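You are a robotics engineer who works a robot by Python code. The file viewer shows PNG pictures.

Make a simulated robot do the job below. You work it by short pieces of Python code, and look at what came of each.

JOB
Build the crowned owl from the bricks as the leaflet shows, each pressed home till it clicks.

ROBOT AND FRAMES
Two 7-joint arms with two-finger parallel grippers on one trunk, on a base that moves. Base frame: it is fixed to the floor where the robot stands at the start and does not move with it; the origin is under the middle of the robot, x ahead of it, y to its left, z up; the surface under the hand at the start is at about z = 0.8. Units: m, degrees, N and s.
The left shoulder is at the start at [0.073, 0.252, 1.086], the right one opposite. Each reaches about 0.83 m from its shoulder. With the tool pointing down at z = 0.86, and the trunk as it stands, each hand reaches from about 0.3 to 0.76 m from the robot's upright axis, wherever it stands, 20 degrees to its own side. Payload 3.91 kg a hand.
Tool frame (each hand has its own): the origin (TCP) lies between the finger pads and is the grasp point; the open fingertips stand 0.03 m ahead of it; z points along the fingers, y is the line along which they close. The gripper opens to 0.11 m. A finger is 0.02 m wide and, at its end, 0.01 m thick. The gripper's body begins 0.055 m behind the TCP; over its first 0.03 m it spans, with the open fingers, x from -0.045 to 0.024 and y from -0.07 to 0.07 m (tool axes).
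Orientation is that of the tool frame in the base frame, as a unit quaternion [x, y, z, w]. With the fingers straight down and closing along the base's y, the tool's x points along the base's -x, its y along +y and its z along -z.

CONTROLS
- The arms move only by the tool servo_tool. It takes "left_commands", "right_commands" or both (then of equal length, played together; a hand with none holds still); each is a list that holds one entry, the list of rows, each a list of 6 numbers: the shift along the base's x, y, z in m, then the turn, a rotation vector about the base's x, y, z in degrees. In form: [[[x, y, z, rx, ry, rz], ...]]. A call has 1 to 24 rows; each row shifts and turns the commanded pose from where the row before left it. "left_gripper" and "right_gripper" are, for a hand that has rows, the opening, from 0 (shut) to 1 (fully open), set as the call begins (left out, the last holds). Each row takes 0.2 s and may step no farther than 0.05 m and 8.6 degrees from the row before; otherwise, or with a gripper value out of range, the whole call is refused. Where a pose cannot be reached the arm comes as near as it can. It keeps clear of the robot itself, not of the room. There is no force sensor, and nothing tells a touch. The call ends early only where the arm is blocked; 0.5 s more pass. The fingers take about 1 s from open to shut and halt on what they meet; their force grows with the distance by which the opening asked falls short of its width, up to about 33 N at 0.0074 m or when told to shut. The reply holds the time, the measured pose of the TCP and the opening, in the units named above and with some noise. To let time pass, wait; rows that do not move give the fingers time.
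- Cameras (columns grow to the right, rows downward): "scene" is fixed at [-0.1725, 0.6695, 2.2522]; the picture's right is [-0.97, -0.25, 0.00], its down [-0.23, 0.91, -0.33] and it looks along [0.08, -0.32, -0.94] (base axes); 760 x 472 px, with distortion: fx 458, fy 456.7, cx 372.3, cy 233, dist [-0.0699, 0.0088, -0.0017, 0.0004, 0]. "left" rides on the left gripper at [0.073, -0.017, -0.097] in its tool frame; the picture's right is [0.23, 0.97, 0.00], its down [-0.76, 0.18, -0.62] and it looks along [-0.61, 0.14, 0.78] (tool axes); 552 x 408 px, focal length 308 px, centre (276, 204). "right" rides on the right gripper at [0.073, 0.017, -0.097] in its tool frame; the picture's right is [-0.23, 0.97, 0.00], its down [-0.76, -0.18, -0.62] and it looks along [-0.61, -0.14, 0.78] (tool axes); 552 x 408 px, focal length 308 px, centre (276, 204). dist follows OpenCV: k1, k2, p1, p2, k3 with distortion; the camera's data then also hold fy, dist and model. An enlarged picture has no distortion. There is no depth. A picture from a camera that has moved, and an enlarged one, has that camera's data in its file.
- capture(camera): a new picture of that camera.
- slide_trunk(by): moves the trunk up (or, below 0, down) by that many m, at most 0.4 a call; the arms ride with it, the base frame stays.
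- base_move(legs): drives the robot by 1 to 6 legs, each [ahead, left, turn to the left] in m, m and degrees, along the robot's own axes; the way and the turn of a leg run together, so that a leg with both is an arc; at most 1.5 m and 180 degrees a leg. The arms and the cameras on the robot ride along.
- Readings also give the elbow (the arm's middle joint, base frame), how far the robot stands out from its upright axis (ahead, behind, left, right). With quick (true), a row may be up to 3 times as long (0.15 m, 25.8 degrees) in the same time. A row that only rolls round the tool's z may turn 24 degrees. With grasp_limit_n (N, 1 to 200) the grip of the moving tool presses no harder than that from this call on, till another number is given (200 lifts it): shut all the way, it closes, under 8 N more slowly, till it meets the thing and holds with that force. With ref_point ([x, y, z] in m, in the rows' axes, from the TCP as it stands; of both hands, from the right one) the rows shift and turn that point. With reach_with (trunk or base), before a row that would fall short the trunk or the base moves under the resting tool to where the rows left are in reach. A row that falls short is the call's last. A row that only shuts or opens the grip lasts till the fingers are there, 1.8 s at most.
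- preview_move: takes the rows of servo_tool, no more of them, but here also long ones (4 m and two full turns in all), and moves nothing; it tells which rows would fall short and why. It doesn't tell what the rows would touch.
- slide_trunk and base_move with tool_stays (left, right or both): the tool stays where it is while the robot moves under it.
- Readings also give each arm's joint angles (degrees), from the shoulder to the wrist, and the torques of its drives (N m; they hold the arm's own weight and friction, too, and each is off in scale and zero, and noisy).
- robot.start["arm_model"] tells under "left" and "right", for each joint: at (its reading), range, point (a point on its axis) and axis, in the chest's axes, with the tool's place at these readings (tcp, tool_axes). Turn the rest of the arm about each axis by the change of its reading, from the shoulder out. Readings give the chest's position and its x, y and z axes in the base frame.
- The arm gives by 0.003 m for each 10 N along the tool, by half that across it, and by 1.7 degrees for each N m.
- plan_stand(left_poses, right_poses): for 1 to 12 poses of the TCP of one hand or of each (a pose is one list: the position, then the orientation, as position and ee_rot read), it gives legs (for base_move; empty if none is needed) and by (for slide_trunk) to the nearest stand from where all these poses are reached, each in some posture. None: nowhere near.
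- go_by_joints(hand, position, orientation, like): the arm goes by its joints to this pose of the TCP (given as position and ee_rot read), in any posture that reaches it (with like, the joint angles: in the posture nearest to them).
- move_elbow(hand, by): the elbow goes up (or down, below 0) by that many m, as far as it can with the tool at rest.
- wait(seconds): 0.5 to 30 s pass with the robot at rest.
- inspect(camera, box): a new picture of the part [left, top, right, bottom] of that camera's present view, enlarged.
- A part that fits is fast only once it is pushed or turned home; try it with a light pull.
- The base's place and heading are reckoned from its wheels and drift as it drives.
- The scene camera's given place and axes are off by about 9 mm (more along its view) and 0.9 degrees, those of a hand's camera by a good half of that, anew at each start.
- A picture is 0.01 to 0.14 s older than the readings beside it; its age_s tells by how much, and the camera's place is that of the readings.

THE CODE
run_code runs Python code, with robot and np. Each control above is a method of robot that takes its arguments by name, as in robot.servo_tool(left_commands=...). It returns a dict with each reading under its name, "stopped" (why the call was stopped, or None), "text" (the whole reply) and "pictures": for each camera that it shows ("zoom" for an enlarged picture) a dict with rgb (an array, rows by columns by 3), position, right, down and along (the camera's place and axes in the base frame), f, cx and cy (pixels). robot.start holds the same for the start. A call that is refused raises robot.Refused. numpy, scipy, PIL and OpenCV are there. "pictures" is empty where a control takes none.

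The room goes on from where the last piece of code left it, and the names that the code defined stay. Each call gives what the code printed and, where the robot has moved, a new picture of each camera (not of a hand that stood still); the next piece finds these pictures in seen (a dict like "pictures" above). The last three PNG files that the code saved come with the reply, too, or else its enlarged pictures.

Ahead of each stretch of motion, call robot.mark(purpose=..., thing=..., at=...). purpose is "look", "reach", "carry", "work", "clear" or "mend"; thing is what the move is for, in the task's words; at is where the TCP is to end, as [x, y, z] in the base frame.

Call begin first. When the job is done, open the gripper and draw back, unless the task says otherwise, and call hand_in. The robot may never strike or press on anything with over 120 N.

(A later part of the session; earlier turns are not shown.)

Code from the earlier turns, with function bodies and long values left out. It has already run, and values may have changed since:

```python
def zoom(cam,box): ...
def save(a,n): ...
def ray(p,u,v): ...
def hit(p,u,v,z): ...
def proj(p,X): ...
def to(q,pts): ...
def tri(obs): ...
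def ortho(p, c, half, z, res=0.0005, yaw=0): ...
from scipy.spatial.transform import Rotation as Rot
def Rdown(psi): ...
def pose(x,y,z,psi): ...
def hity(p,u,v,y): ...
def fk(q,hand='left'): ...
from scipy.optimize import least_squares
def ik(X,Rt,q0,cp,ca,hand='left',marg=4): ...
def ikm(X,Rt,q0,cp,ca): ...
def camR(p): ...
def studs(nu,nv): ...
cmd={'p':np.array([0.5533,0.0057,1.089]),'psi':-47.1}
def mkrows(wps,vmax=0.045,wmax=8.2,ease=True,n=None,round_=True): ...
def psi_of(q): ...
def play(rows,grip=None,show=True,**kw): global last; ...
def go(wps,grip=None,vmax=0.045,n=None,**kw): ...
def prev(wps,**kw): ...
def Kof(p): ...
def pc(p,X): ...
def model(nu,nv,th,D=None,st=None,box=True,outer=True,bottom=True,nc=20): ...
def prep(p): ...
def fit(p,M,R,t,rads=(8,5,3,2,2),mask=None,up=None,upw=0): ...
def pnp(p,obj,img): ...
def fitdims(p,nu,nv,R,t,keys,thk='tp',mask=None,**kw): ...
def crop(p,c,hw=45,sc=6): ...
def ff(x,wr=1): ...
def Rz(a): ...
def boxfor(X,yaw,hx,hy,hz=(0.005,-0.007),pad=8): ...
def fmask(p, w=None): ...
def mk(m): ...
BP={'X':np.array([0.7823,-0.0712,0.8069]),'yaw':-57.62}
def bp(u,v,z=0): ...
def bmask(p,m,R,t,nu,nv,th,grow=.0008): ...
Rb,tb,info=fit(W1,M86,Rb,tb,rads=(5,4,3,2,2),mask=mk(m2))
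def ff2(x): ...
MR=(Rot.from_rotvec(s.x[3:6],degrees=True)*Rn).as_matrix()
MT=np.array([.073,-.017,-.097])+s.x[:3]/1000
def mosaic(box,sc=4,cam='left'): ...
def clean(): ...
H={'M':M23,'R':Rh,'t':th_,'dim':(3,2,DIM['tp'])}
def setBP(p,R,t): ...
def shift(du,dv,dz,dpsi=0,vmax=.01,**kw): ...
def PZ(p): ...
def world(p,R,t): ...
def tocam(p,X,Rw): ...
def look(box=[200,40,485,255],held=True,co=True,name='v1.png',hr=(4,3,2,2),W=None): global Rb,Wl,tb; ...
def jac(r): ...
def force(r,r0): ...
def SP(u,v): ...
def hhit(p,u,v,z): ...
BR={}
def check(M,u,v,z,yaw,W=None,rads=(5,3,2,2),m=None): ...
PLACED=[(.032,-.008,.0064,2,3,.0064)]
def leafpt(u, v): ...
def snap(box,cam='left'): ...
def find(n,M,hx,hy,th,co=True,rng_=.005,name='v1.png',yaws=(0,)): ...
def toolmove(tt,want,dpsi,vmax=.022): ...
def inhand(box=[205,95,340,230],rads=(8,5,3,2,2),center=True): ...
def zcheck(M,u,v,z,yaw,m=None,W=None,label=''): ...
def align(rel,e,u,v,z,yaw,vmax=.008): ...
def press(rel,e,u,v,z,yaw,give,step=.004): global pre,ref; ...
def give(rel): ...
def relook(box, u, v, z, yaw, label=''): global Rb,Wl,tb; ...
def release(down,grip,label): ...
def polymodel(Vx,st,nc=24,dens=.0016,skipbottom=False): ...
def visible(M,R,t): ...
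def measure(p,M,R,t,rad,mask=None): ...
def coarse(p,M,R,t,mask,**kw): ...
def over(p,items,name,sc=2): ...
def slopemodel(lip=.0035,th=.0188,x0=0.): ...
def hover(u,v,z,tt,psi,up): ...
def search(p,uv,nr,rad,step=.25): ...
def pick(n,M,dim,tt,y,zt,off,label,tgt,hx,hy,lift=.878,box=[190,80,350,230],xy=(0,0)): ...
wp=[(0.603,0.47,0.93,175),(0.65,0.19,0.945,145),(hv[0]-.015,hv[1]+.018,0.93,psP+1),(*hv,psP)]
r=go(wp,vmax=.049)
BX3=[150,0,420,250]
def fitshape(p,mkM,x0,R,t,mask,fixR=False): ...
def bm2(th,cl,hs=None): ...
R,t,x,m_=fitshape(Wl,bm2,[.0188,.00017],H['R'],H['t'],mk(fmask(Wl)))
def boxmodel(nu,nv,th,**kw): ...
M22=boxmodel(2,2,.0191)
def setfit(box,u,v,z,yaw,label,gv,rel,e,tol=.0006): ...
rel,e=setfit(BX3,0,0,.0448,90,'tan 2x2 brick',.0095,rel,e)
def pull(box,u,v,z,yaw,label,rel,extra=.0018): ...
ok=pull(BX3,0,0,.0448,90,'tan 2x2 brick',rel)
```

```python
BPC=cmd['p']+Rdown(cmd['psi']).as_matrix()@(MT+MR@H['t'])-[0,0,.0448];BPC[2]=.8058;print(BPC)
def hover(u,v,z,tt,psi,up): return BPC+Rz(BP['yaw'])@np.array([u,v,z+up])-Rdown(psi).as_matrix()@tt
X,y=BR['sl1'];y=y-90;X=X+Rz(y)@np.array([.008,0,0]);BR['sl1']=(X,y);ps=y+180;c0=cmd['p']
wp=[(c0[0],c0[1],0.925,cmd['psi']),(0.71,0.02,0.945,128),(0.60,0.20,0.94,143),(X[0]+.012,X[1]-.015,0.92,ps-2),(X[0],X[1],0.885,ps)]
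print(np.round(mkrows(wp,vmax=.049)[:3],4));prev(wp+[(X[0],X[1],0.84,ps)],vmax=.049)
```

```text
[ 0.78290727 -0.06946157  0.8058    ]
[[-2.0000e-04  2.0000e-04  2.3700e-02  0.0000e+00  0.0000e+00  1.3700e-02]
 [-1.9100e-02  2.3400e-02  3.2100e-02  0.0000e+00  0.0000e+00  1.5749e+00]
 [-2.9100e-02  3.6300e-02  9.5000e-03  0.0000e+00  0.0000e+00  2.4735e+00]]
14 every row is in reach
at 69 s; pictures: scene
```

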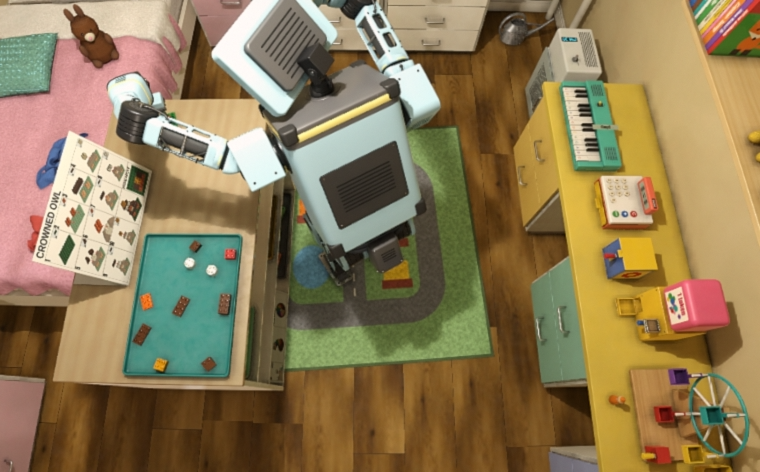

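```python
robot.mark(purpose='reach',thing='brown slope (right wing)',at=[float(X[0]),float(X[1]),0.843])
r=go(wp,grip=0.365,vmax=.049);print(r['left_joint angles'],r['left_elbow'])
MS=slopemodel(lip=.007)
tt,y=find('sl1',MS,.016,.016,.0192)
V=H['V']
def sm2(lip,th,x0): return slopemodel(lip,th,x0)
R,t,x,m_=fitshape(V,sm2,[.007,.019,.0001],H['R'],H['t'],mk(fmask(V)));print(x*1000,m_,world(V,R,t),(MT+MR@t)*1000)
over(V,[(sm2(*x),R,t)],'v2.png');
```

```text
t 72.9 cmd [0.5001 0.3339 0.885 ] 158.88 err mm [-2.2  0.  -0.3] deg [ 0.09 -0.13 -0.31] w 0.0403 stop None
[-44.8, 24.1, 87.3, 136.8, -97.0, 101.9, 6.1] [0.212, 0.4507, 1.0105]
sl1 {'n': 205, 'of': 301, 'med': 0.33} [0.5013 0.3347 0.8265] [  1.1   -2.34 -20.47] in tool [ 2.9  -2.   58.18]
[ 6.55876138 18.83022404 -0.34624039] 0.2145462849986043 (array([0.5014656 , 0.33470803, 0.82674014]), array([  0.0831305 ,  -2.26062849, -19.8348994 ])) [ 3.03502597 -2.03838845 57.95985853]
at 73 s; pictures: scene, left, v1.png, v2.png
```

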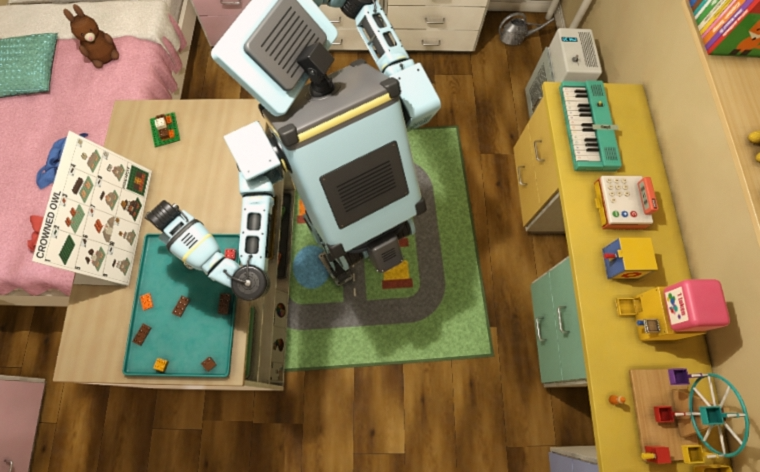

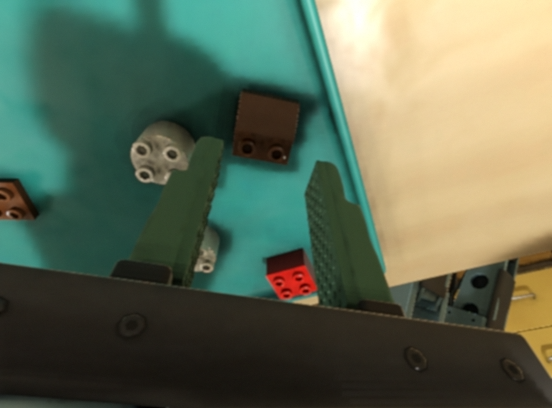

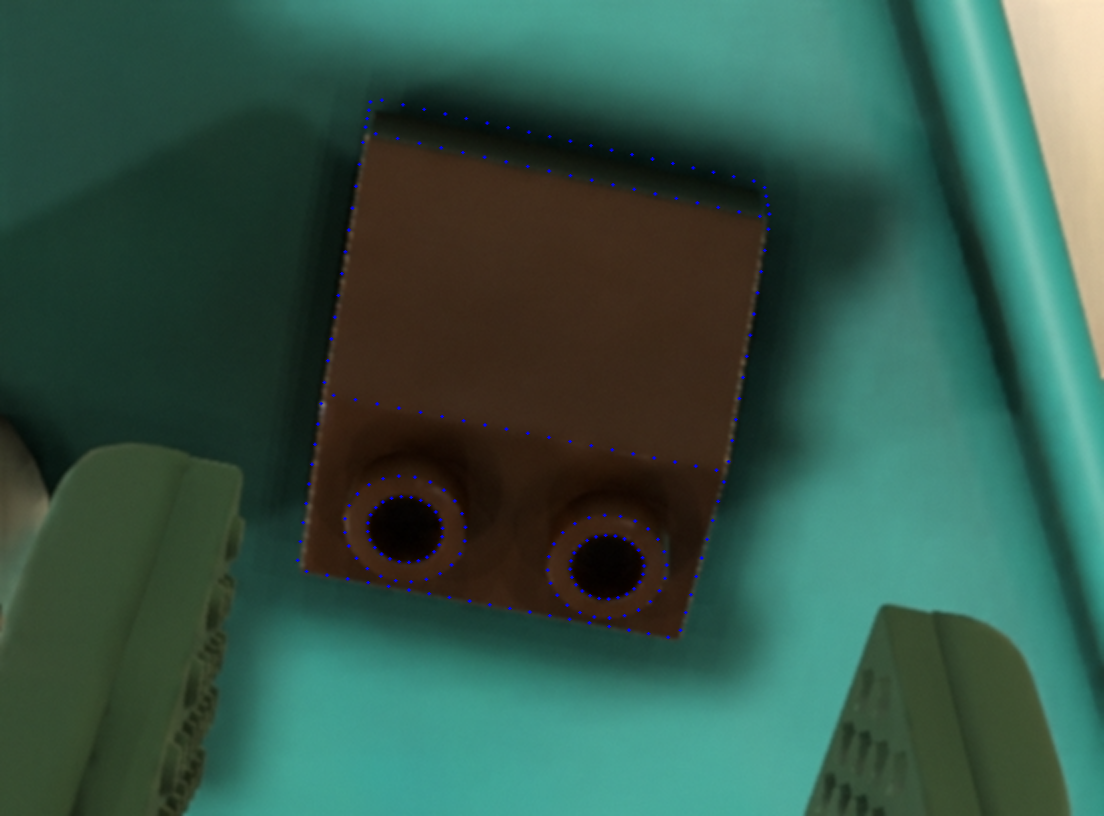

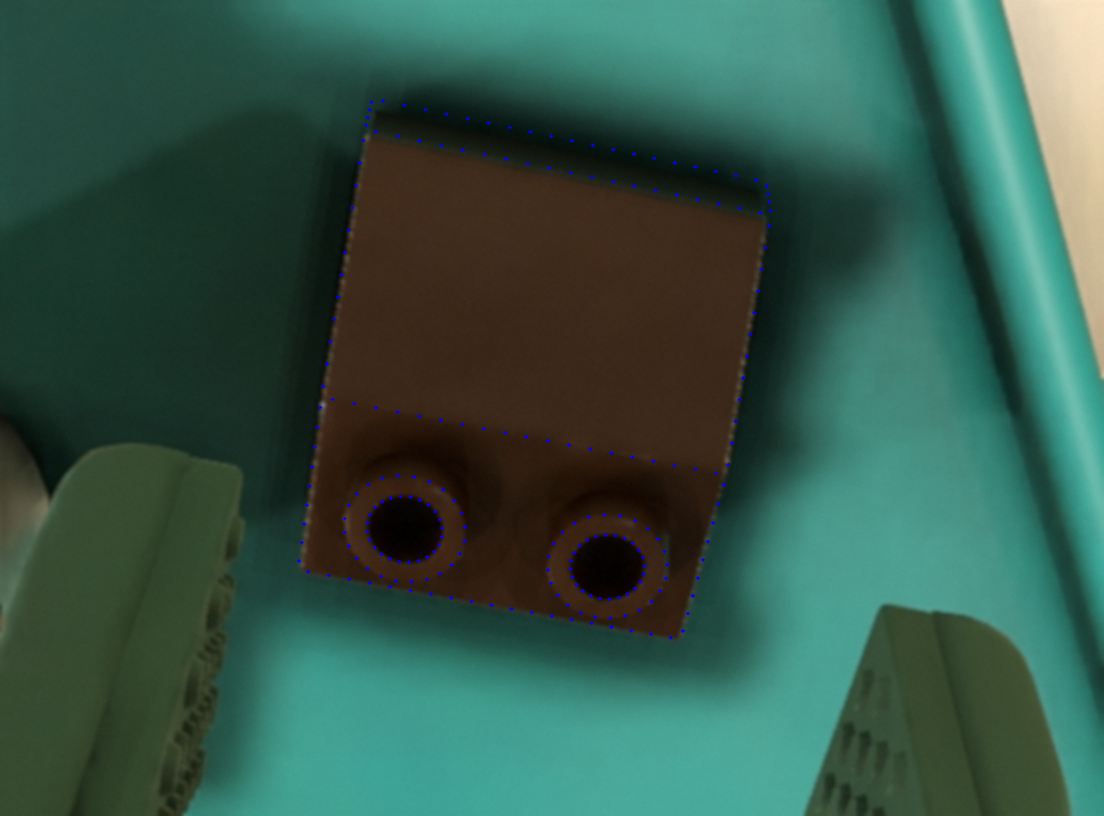

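```python
Rl,tl=tocam(V,world(V,R,t)[0],Rz(-20.3))
for lip0 in (.004,.0055,.007,.0085):
    R_,t_,x,m_=fitshape(V,sm2,[lip0,.019,-.0002],Rl,tl,mk(fmask(V)),fixR=True);print((x*1000).round(2),round(m_,2),world(V,R_,t_),((MT+MR@t_)*1000).round(2))
    if lip0==.0055: keep=(R_,t_,x)
R_,t_,x=keep
over(V,[(sm2(*x),R_,t_)],'v2.png')
Xs=world(V,R_,t_)[0]
for z in (.8065,.812,.818,.824):
    print(z,[((hhit(V,u/2,v/2,z)-Xs)@Rz(-20.3)*1000).round(1)[:2] for u,v in [(890,0),(1000,400),(1100,720),(925,0),(1035,400)]])
```

```text
[ 2.96 17.86 -0.43] 0.56 (array([0.50165661, 0.33457636, 0.82701611]), array([ 3.43001893e-05, -6.06674391e-04, -2.02994883e+01])) [ 3.26 -1.98 57.68]
[ 5.22 18.3  -0.37] 0.56 (array([0.50133085, 0.33468378, 0.82644966]), array([ 4.33808896e-04, -5.20889889e-04, -2.02987994e+01])) [ 2.92 -1.97 58.25]
[ 5.23 18.33 -0.36] 0.55 (array([0.50131172, 0.33468772, 0.82641421]), array([ 3.06215898e-04, -4.95467522e-04, -2.02992551e+01])) [ 2.9  -1.96 58.29]
[ 6.85 18.74 -0.31] 0.52 (array([0.50095323, 0.3348049 , 0.82572049]), array([ 5.67601688e-04, -4.31932900e-04, -2.02989495e+01])) [ 2.52 -1.94 58.98]
0.8065 [array([ 31.7, -21.5]), array([  2.3, -40.5]), array([-26.9, -60.7]), array([ 32.3, -24.1]), array([  2.9, -43.5])]
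0.812 [array([ 33. , -20.5]), array([  4.5, -38.9]), array([-23.7, -58.4]), array([ 33.5, -23. ]), array([  5.1, -41.8])]
0.818 [array([ 34.4, -19.3]), array([  6.9, -37.1]), array([-20.3, -55.9]), array([ 34.9, -21.8]), array([  7.5, -39.9])]
0.824 [array([ 35.7, -18.2]), array([  9.3, -35.3]), array([-16.8, -53.4]), array([ 36.3, -20.6]), array([  9.9, -38. ])]
at 73 s; pictures: v2.png
```

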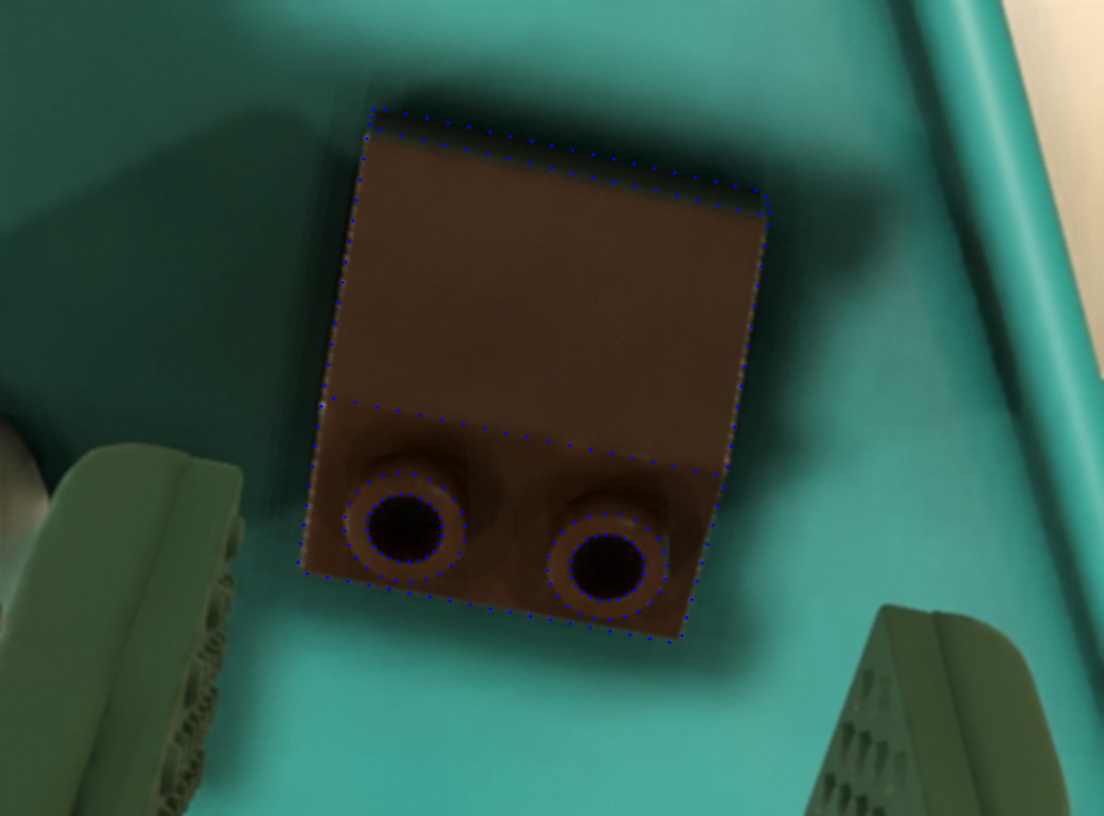

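```python
_fit=fit
UPC=MR.T@np.array([0,0,-1.])
LEVEL=set()
def fit(p,M,R,t,rads=(8,5,3,2,2),mask=None):
    if id(M[0]) in LEVEL: return _fit(p,M,R,t,rads=rads,mask=mask,up=UPC,upw=200)
    return _fit(p,M,R,t,rads=rads,mask=mask)
def sub(M,k): return tuple(a[k] for a in M)
MSf=slopemodel(lip=.0064,th=.019,x0=-.0002)
MS=sub(MSf,~((MSf[0][:,0]>.0155)));LEVEL.add(id(MS[0]))
BR['sl1']=(Xs,-20.3)
tt,y=find('sl1',MS,.016,.016,.0192,co=False)
tt,dy=pick('sl1',MS,(2,2,.0192),tt,y,.0175,0,'brown slope (right wing)',bp(.032,0,.0448),.016,.016,xy=(.0012,0),lift=.875)
V=snap([215,100,330,215]);R_,t_,x,m_=fitshape(V,sm2,[.0064,.019,-.0002],H['R'],H['t'],mk(fmask(V)),fixR=True);print((x*1000).round(2),round(m_,2),((MT+MR@t_)*1000).round(2))
over(V,[(sm2(*x),R_,t_)],'v2.png');
```

```text
sl1 {'n': 172, 'of': 255, 'med': 0.42} [0.501  0.3349 0.8257] [ 0.000e+00 -1.000e-02 -1.965e+01] in tool [ 2.49 -2.05 58.99]
t 73.9 cmd [0.502  0.3353 0.8435] 160.35 err mm [ 0.1 -0.9 -0. ] deg [ 0.07 -0.25 -0.04] w 0.0403 stop None
sl1 {'n': 152, 'of': 255, 'med': 0.37} [0.5021 0.3346 0.8259] [-0.000e+00 -1.000e-02 -2.026e+01] in tool [-0.09 -0.19 17.62]
t 74.4 cmd [0.502  0.3353 0.8435] 160.35 err mm [ 0.1 -0.8 -0. ] deg [ 0.07 -0.25 -0.04] w 0.0304 stop None
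t 75.3 cmd [0.502  0.3353 0.875 ] 160.35 err mm [ 1.  -1.3 -0.1] deg [-0.04 -0.23 -0.04] w 0.0304 stop None
in hand {'n': 117, 'of': 255, 'med': 0.45} [-0.89 -0.17 18.33] [   0.     -0.   -180.18]
[ 6.58 19.4  -0.04] 0.35 [-1.33 -0.1  18.87]
at 75 s; pictures: scene, left, v1.png, v2.png
```

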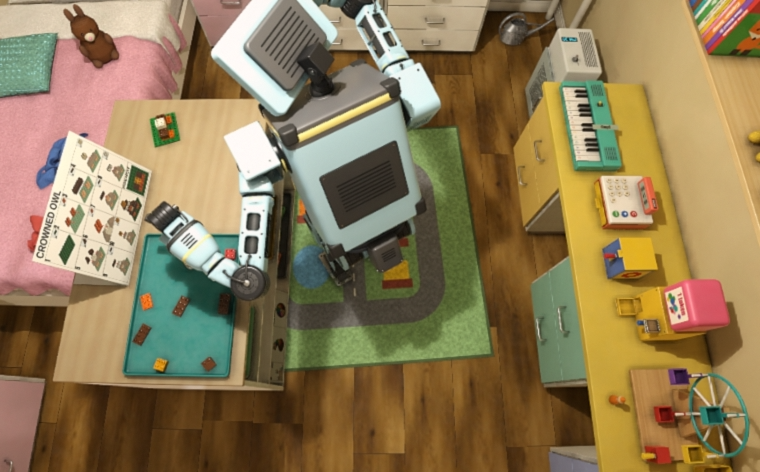

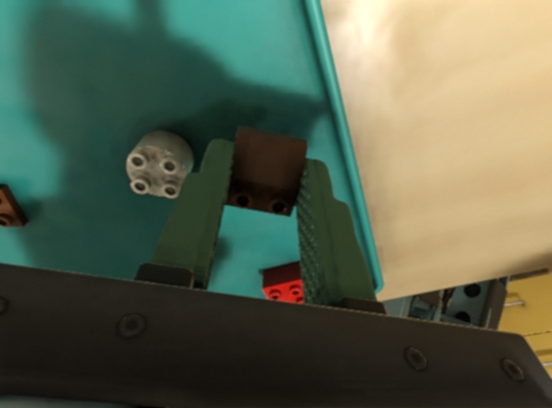

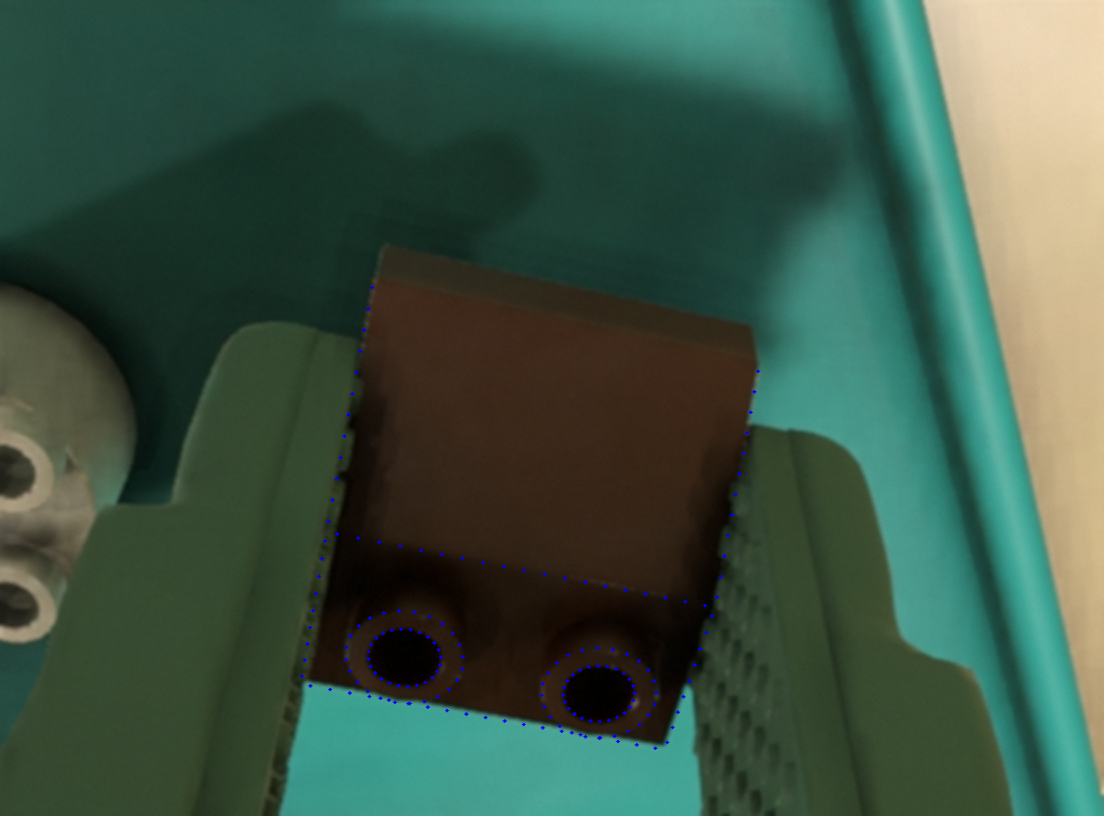

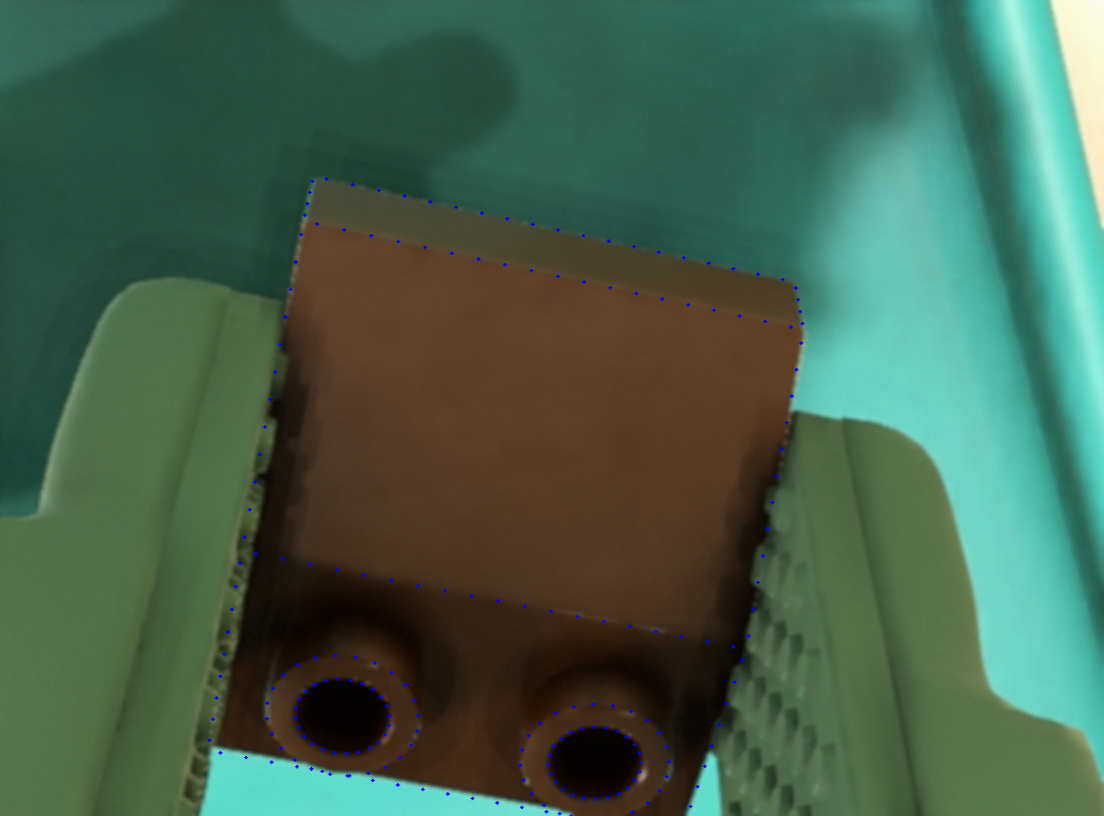

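```python
def avg(box,n=6):
    V=snap(box);acc=V['rgb'].astype(float)
    for _ in range(n-1): acc+=zoom('left',box)['rgb']
    V['rgb']=acc/n;return V
def showb(V,items,name,g=.55,sc=2):
    U=dict(V);U['rgb']=(255*(np.asarray(V['rgb'],float)/255)**g).clip(0,255).astype(np.uint8);over(U,items,name,sc)
V=avg([210,115,325,222]);m=mk(fmask(V))
for lip,th in ((.0062,.019),(.0064,.0191),(.0058,.0188)):
    Mx=slopemodel(lip=lip,th=th,x0=-.0001)
    for upw in (200,0):
        R_,t_,info=_fit(V,Mx,H['R'],H['t'],rads=(8,6,4,3,2,2),mask=m,up=UPC,upw=upw);print(lip,th,upw,info,((MT+MR@t_)*1000).round(2),(world(V,R_,t_)[1]-[0,0,cmd['psi']-180]).round(2))
Mx=slopemodel(lip=.0062,th=.019,x0=-.0001);R_,t_,info=_fit(V,Mx,H['R'],H['t'],rads=(8,6,4,3,2,2),mask=m,up=UPC,upw=0)
showb(V,[(Mx,R_,t_)],'v1.png');showb(V,[],'v2.png')
```

```text
0.0062 0.019 200 {'n': 164, 'of': 299, 'med': 0.42} [-1.2  -0.14 18.74] [ 0.   -0.01 -0.07]
0.0062 0.019 0 {'n': 175, 'of': 299, 'med': 0.43} [-1.55 -0.06 19.17] [ 0.41 -1.33 -0.33]
0.0064 0.0191 200 {'n': 164, 'of': 299, 'med': 0.35} [-1.16 -0.14 18.67] [ 0.01 -0.01 -0.14]
0.0064 0.0191 0 {'n': 176, 'of': 299, 'med': 0.39} [-1.4  -0.08 18.99] [ 0.48 -0.85 -0.41]
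0.0058 0.0188 200 {'n': 155, 'of': 299, 'med': 0.4} [-0.72 -0.19 18.1 ] [ 0.01 -0.01 -0.25]
0.0058 0.0188 0 {'n': 172, 'of': 299, 'med': 0.37} [-1.1  -0.11 18.58] [ 0.56 -1.04 -0.5 ]
at 75 s; pictures: v1.png, v2.png
```

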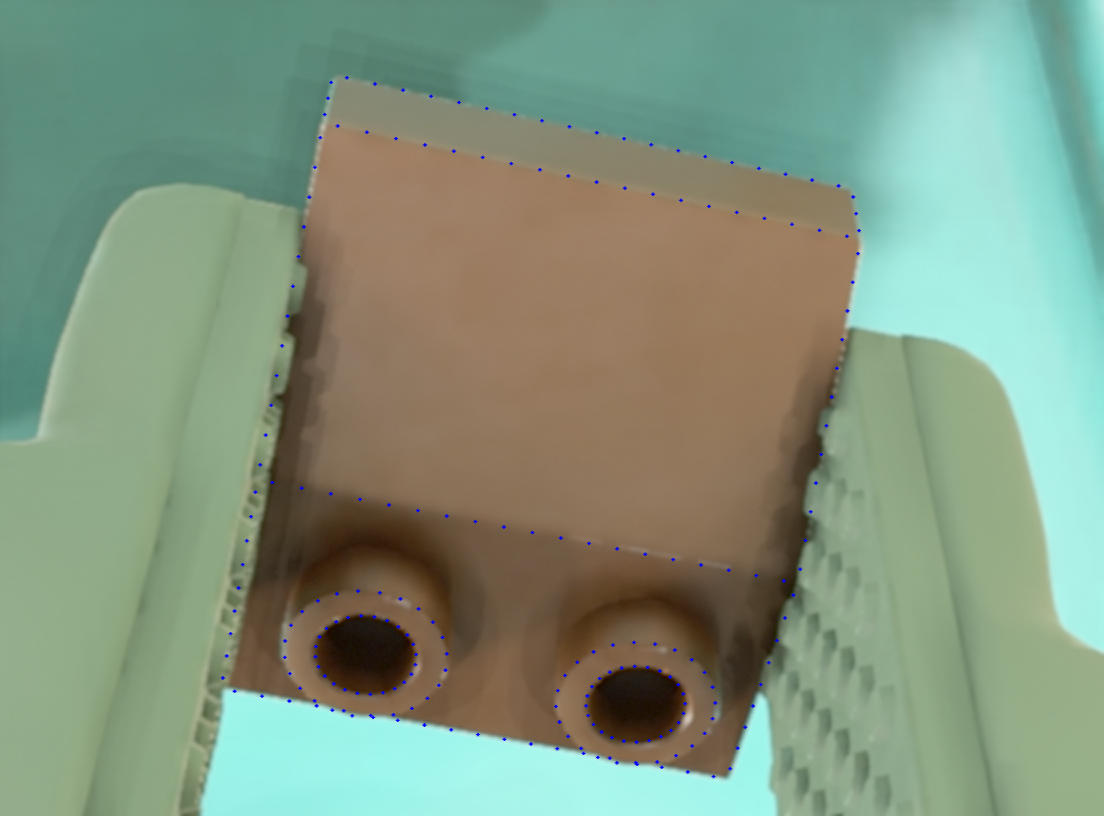

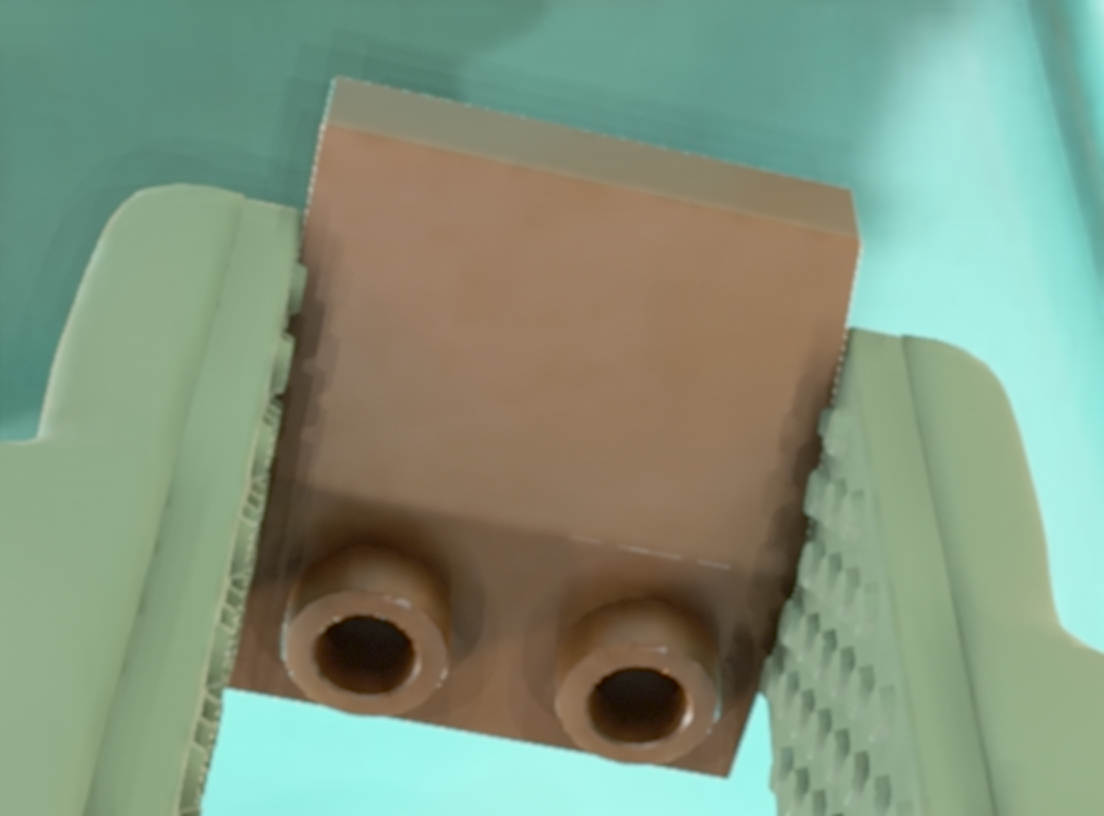

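```python
MS=slopemodel(lip=.0064,th=.0191,x0=-.0001);LEVEL.add(id(MS[0]));H['M']=MS
H['R'],H['t'],info=fit(V,MS,H['R'],H['t'],rads=(8,6,4,3,2,2),mask=m);tt=MT+MR@H['t'];print(tt)
psP=BP['yaw']+180
hv=hover(.0345,0,.0448,tt,psP,.022)
wp=[(0.51,0.32,0.93,157),(0.60,0.18,0.95,143),(hv[0]-.035,hv[1]+.03,0.945,psP+2),(hv[0],hv[1],.925,psP),(*hv,psP)]
prev(wp+[(hv[0],hv[1],hv[2]-.035,psP)],vmax=.049);print(hv)
r=go(wp,vmax=.049);print(r['left_joint angles'],r['left_elbow'])
BX4=[150,20,430,265]
rel,e=look(box=BX4)
```

```text
[-0.00115662 -0.00014091  0.01867476]
15 every row is in reach
[ 0.80165761 -0.09979043  0.89127476]
t 78.5 cmd [ 0.8017 -0.0998  0.8913] 121.95 err mm [-0.2 -0.6  0.5] deg [0.06 0.1  0.25] w 0.0304 stop None
[-52.5, 124.6, 77.0, 68.8, -83.7, 84.6, 2.0] [0.6214, 0.1482, 1.1091]
held {'n': 161, 'of': 299, 'med': 0.52} in tool [-1.22 -0.1  18.75]
base {'n': 639, 'of': 2200, 'med': 0.36} [ 0.7838 -0.0698  0.8066] [ 5.000e-02 -2.400e-01 -5.832e+01]
held rel base [34.4  -0.84 66.35] [-0.05  0.23  0.1 ]
at 78 s; pictures: scene, left, v1.png
```

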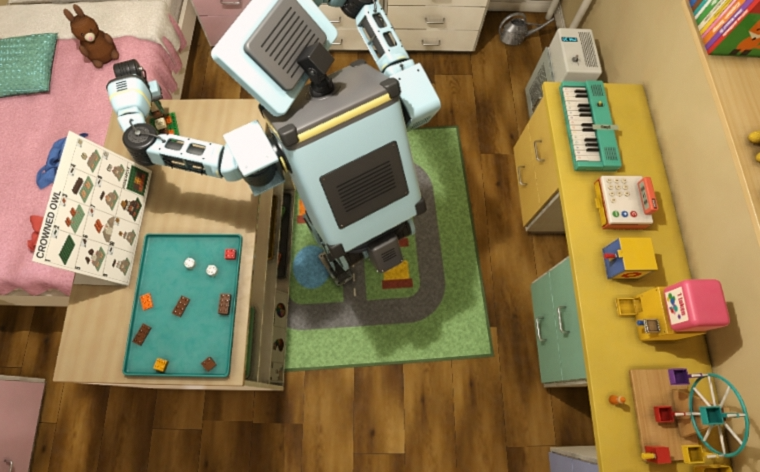

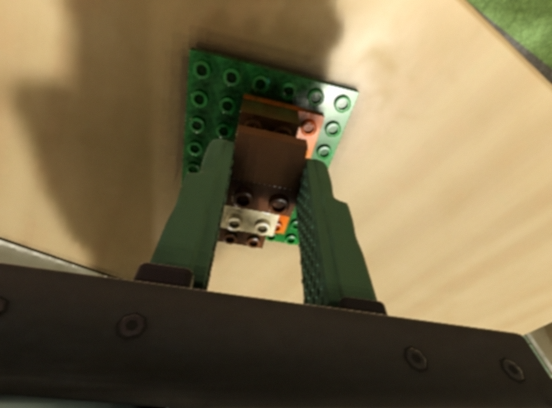

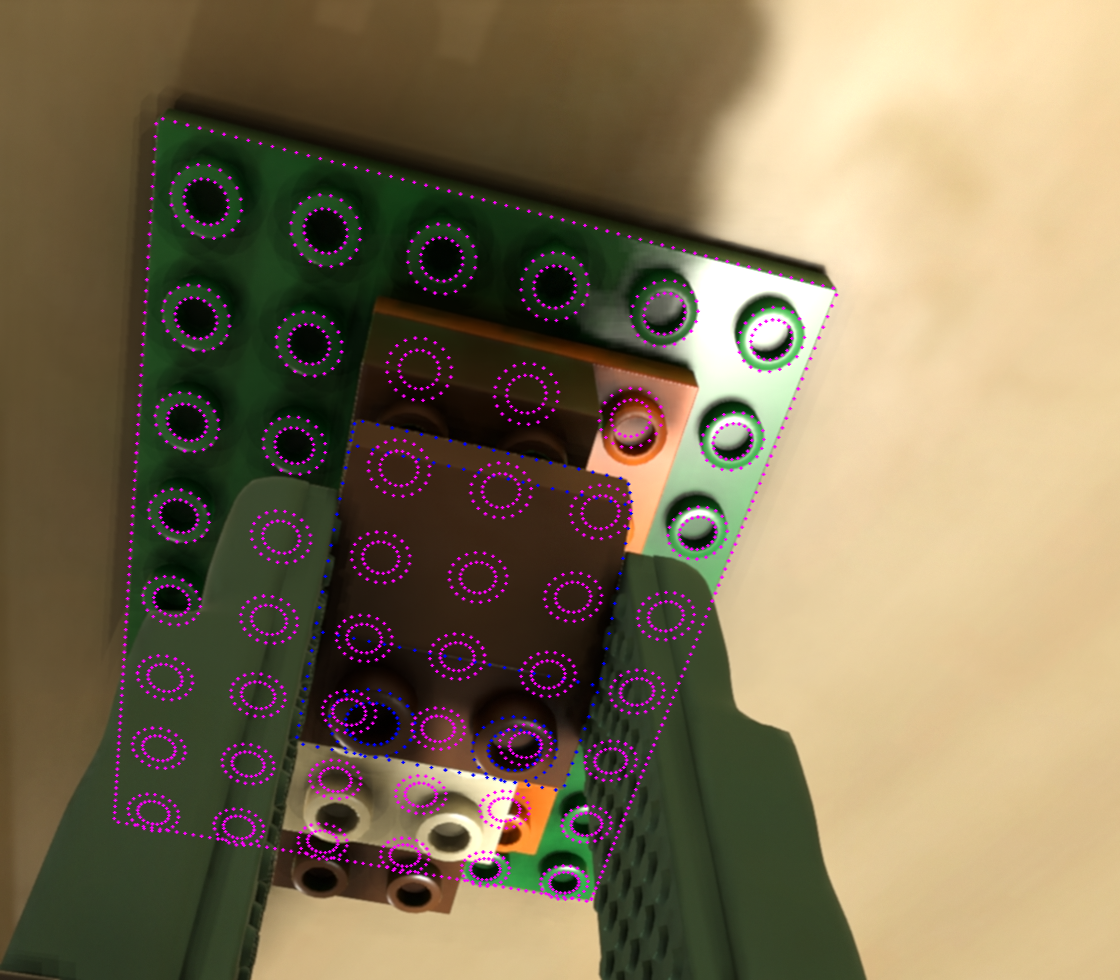

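```python
align(rel,e,.0330,0,.0502,0,vmax=.008)
rel,e=look(box=BX4)
```

```text
t 79.3 cmd [ 0.8016 -0.0982  0.8751] 121.85 err mm [ 0.9 -1.3  0.7] deg [-0.   -0.   -0.16] w 0.0304 stop None
held {'n': 163, 'of': 299, 'med': 0.52} in tool [-0.94 -0.16 18.4 ]
base {'n': 566, 'of': 2200, 'med': 0.37} [ 0.7842 -0.0707  0.8067] [  0.12  -0.22 -57.94]
held rel base [33.39  0.53 50.61] [-0.12  0.2  -0.27]
at 79 s; pictures: scene, left, v1.png
```

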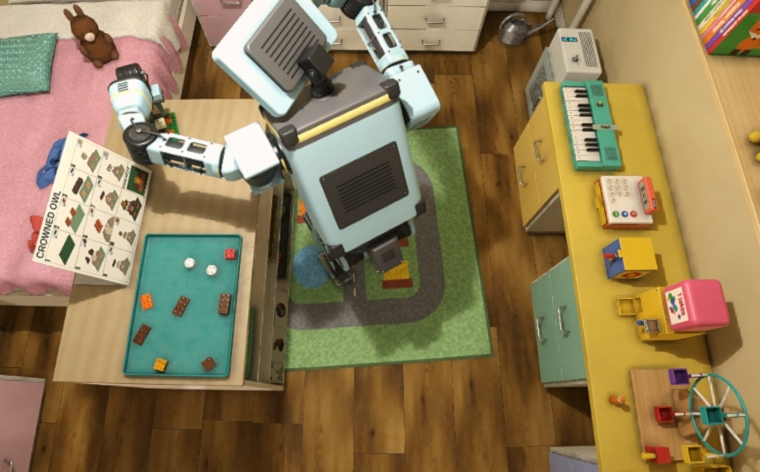

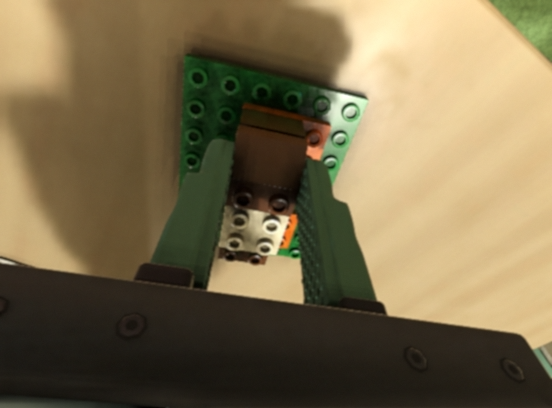

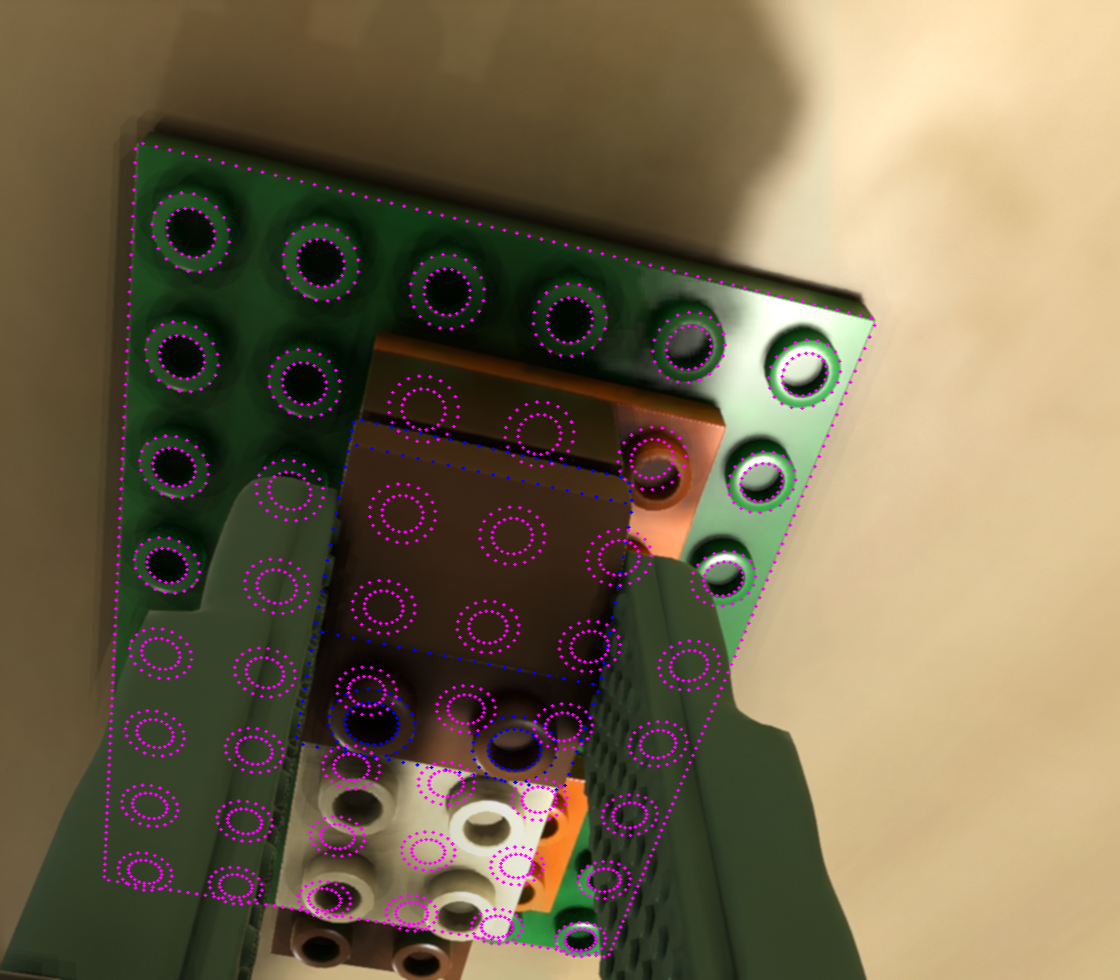

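```python
shift(-.0012,-.0004,-.0006,0.2)
rel,e=look(box=BX4)
if abs(rel[0]-.032)<.0006 and abs(rel[1])<.0006:
    robot.mark(purpose='work',thing='brown slope (right wing): press home',at=[float(a) for a in cmd['p']-[0,0,rel[2]-.0448]])
    press(rel,e,.0321,0,.0448,0,.0095)
    rel,e,_=relook(BX4,.032,0,.0448,0);print('give',give(rel));zcheck(MS,.032,0,.0448,0,label='slope');zcheck(M22,0,0,.0448,0,label='tan',m=bmask(Wl,fmask(Wl),H['R'],H['t'],2,2,.0192))
```

```text
t 79.9 cmd [ 0.8007 -0.0974  0.8745] 122.05 err mm [ 0.5 -0.8  0.8] deg [0.16 0.04 0.05] w 0.0304 stop None
held {'n': 167, 'of': 299, 'med': 0.49} in tool [-1.09 -0.14 18.6 ]
base {'n': 568, 'of': 2200, 'med': 0.36} [ 0.7837 -0.0707  0.8062] [  0.09  -0.23 -58.19]
held rel base [31.71  0.63 50.38] [-0.09  0.21  0.22]
at 80 s; pictures: scene, v1.png
```

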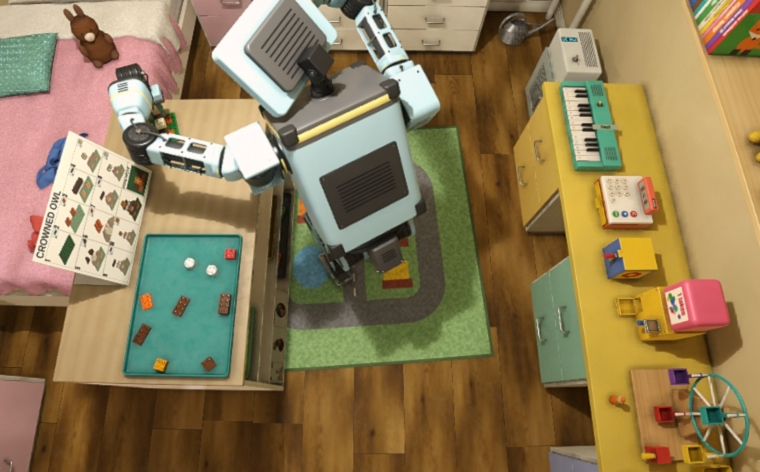

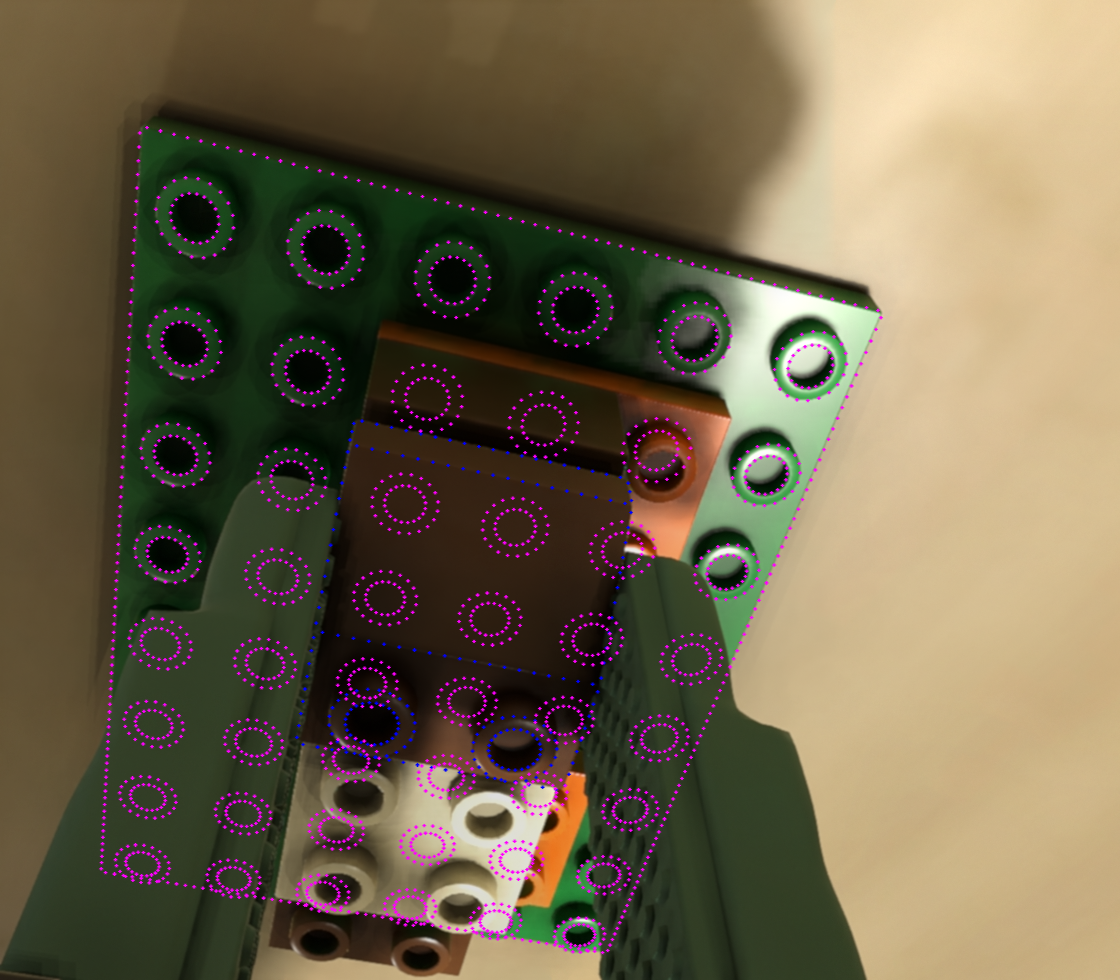

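```python
robot.mark(purpose='work',thing='brown slope (right wing): press home',at=[float(a) for a in cmd['p']-[0,0,rel[2]-.0448]])
press(rel,e,.0319,0.0001,.0448,0,.0105)
rel,e,_=relook(BX4,.032,0,.0448,0);print('give',give(rel));zcheck(MS,.032,0,.0448,0,label='slope');zcheck(M22,0,0,.0448,0,label='tan',m=bmask(Wl,fmask(Wl),H['R'],H['t'],2,2,.0192));
```

```text
t 81.3 cmd [ 0.8003 -0.0978  0.8584] 121.83 err mm [ 0.1 -2.3 11.4] deg [-0.11 -0.2  -0.24] w 0.0304 stop None
force [-0.8  5.9 26.4]
base {'n': 551, 'of': 2200, 'med': 0.4} [ 0.7832 -0.072   0.8065] [-1.000e-02 -4.000e-02 -5.826e+01]
 part {'n': 170, 'of': 299, 'med': 0.36} in tool [-1.16 -0.12 18.7 ] rel [ 3.178e+01 -2.000e-02  4.454e+01] [0.01 0.03 0.05] due [32.0, 0, 44.8]
give 0.010235263710454731
slope z 44.95 (due 44.8) n 172 med 0.48
tan z 44.99 (due 44.8) n 220 med 0.33
at 81 s; pictures: scene, left, v1.png
```

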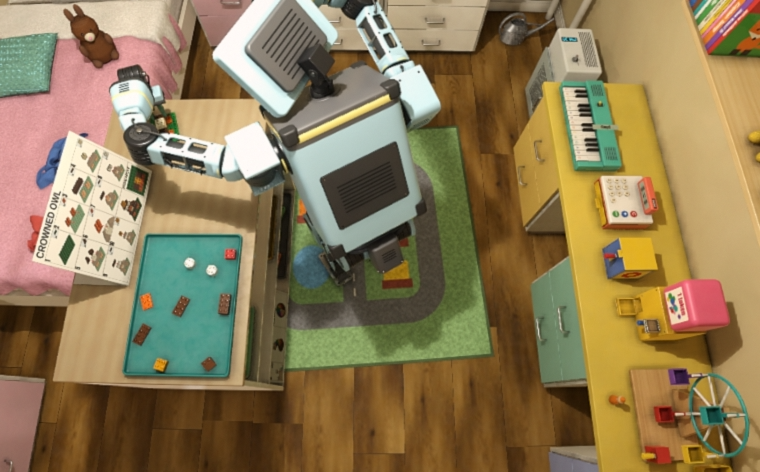

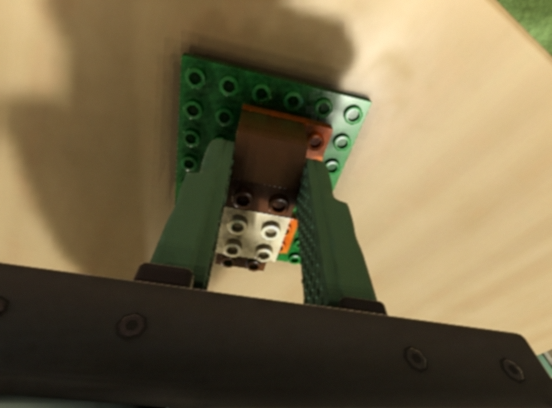

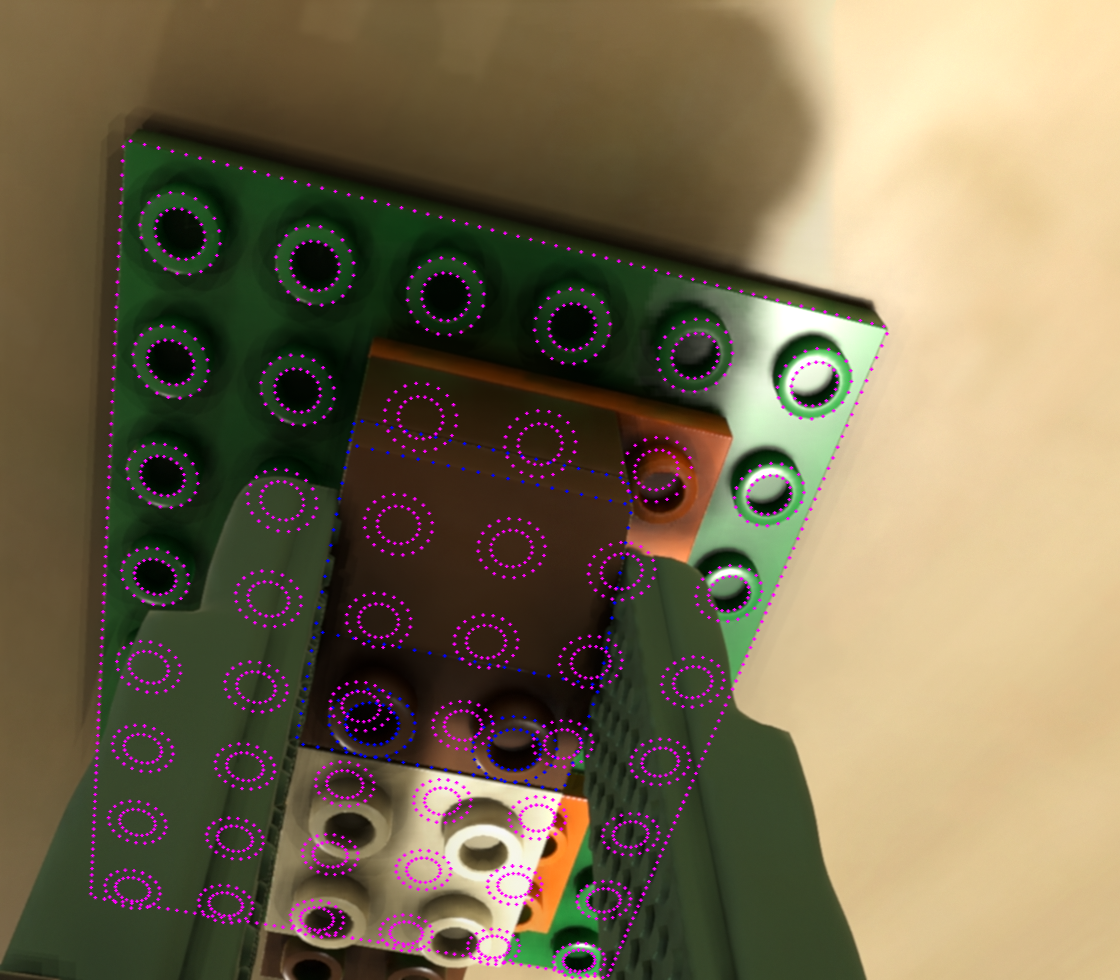

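```python
ok=pull(BX4,.032,0,.0448,0,'brown slope (right wing)',rel)
if ok:
    release(.0024,0.365,'brown slope (right wing)');PLACED.append((.032,0,.0448,2,2,.0192))
    X,y=BR['sl2'];ps=y;c0=cmd['p']
    wp=[(c0[0],c0[1],0.93,cmd['psi']),(0.72,0.01,0.95,124),(0.655,0.17,0.935,130),(0.60,0.47,0.925,138),(X[0]+.02,X[1]-.005,0.92,ps),(X[0],X[1],0.885,ps)]
    print(np.round(mkrows(wp,vmax=.049)[:3],4));prev(wp+[(X[0],X[1],0.84,ps)],vmax=.049)
```

```text
t 82.3 cmd [ 0.8003 -0.0978  0.8705] 121.83 err mm [-0.1 -1.2 -1.4] deg [ 0.06  0.1  -0.24] w 0.0304 stop None
base {'n': 539, 'of': 2200, 'med': 0.37} [ 0.783  -0.071   0.8058] [-1.000e-02 -5.000e-02 -5.827e+01]
 part {'n': 175, 'of': 299, 'med': 0.45} in tool [-1.11 -0.12 18.58] rel [ 3.182e+01 -2.000e-02  4.468e+01] [ 0.    0.04 -0.03] due [32.0, 0, 44.8]
brown slope (right wing) z 45.03 (due 44.8) n 173 med 0.50
holds
t 82.6 cmd [ 0.8003 -0.0978  0.8681] 121.83 err mm [-0.2 -1.3  0.5] deg [-0.06 -0.1  -0.24] w 0.0304 stop None
t 83.2 cmd [ 0.8003 -0.0978  0.8681] 121.83 err mm [-0.3 -2.1  0.9] deg [-0.   -0.   -0.24] w 0.0403 stop None
[[ 0.      0.      0.0245  0.      0.      0.    ]
 [-0.0158  0.0211  0.037   0.      0.      0.4257]
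 [-0.0284  0.0381  0.0114  0.      0.      0.766 ]]
23 every row is in reach
at 83 s; pictures: scene, left, v1.png
```

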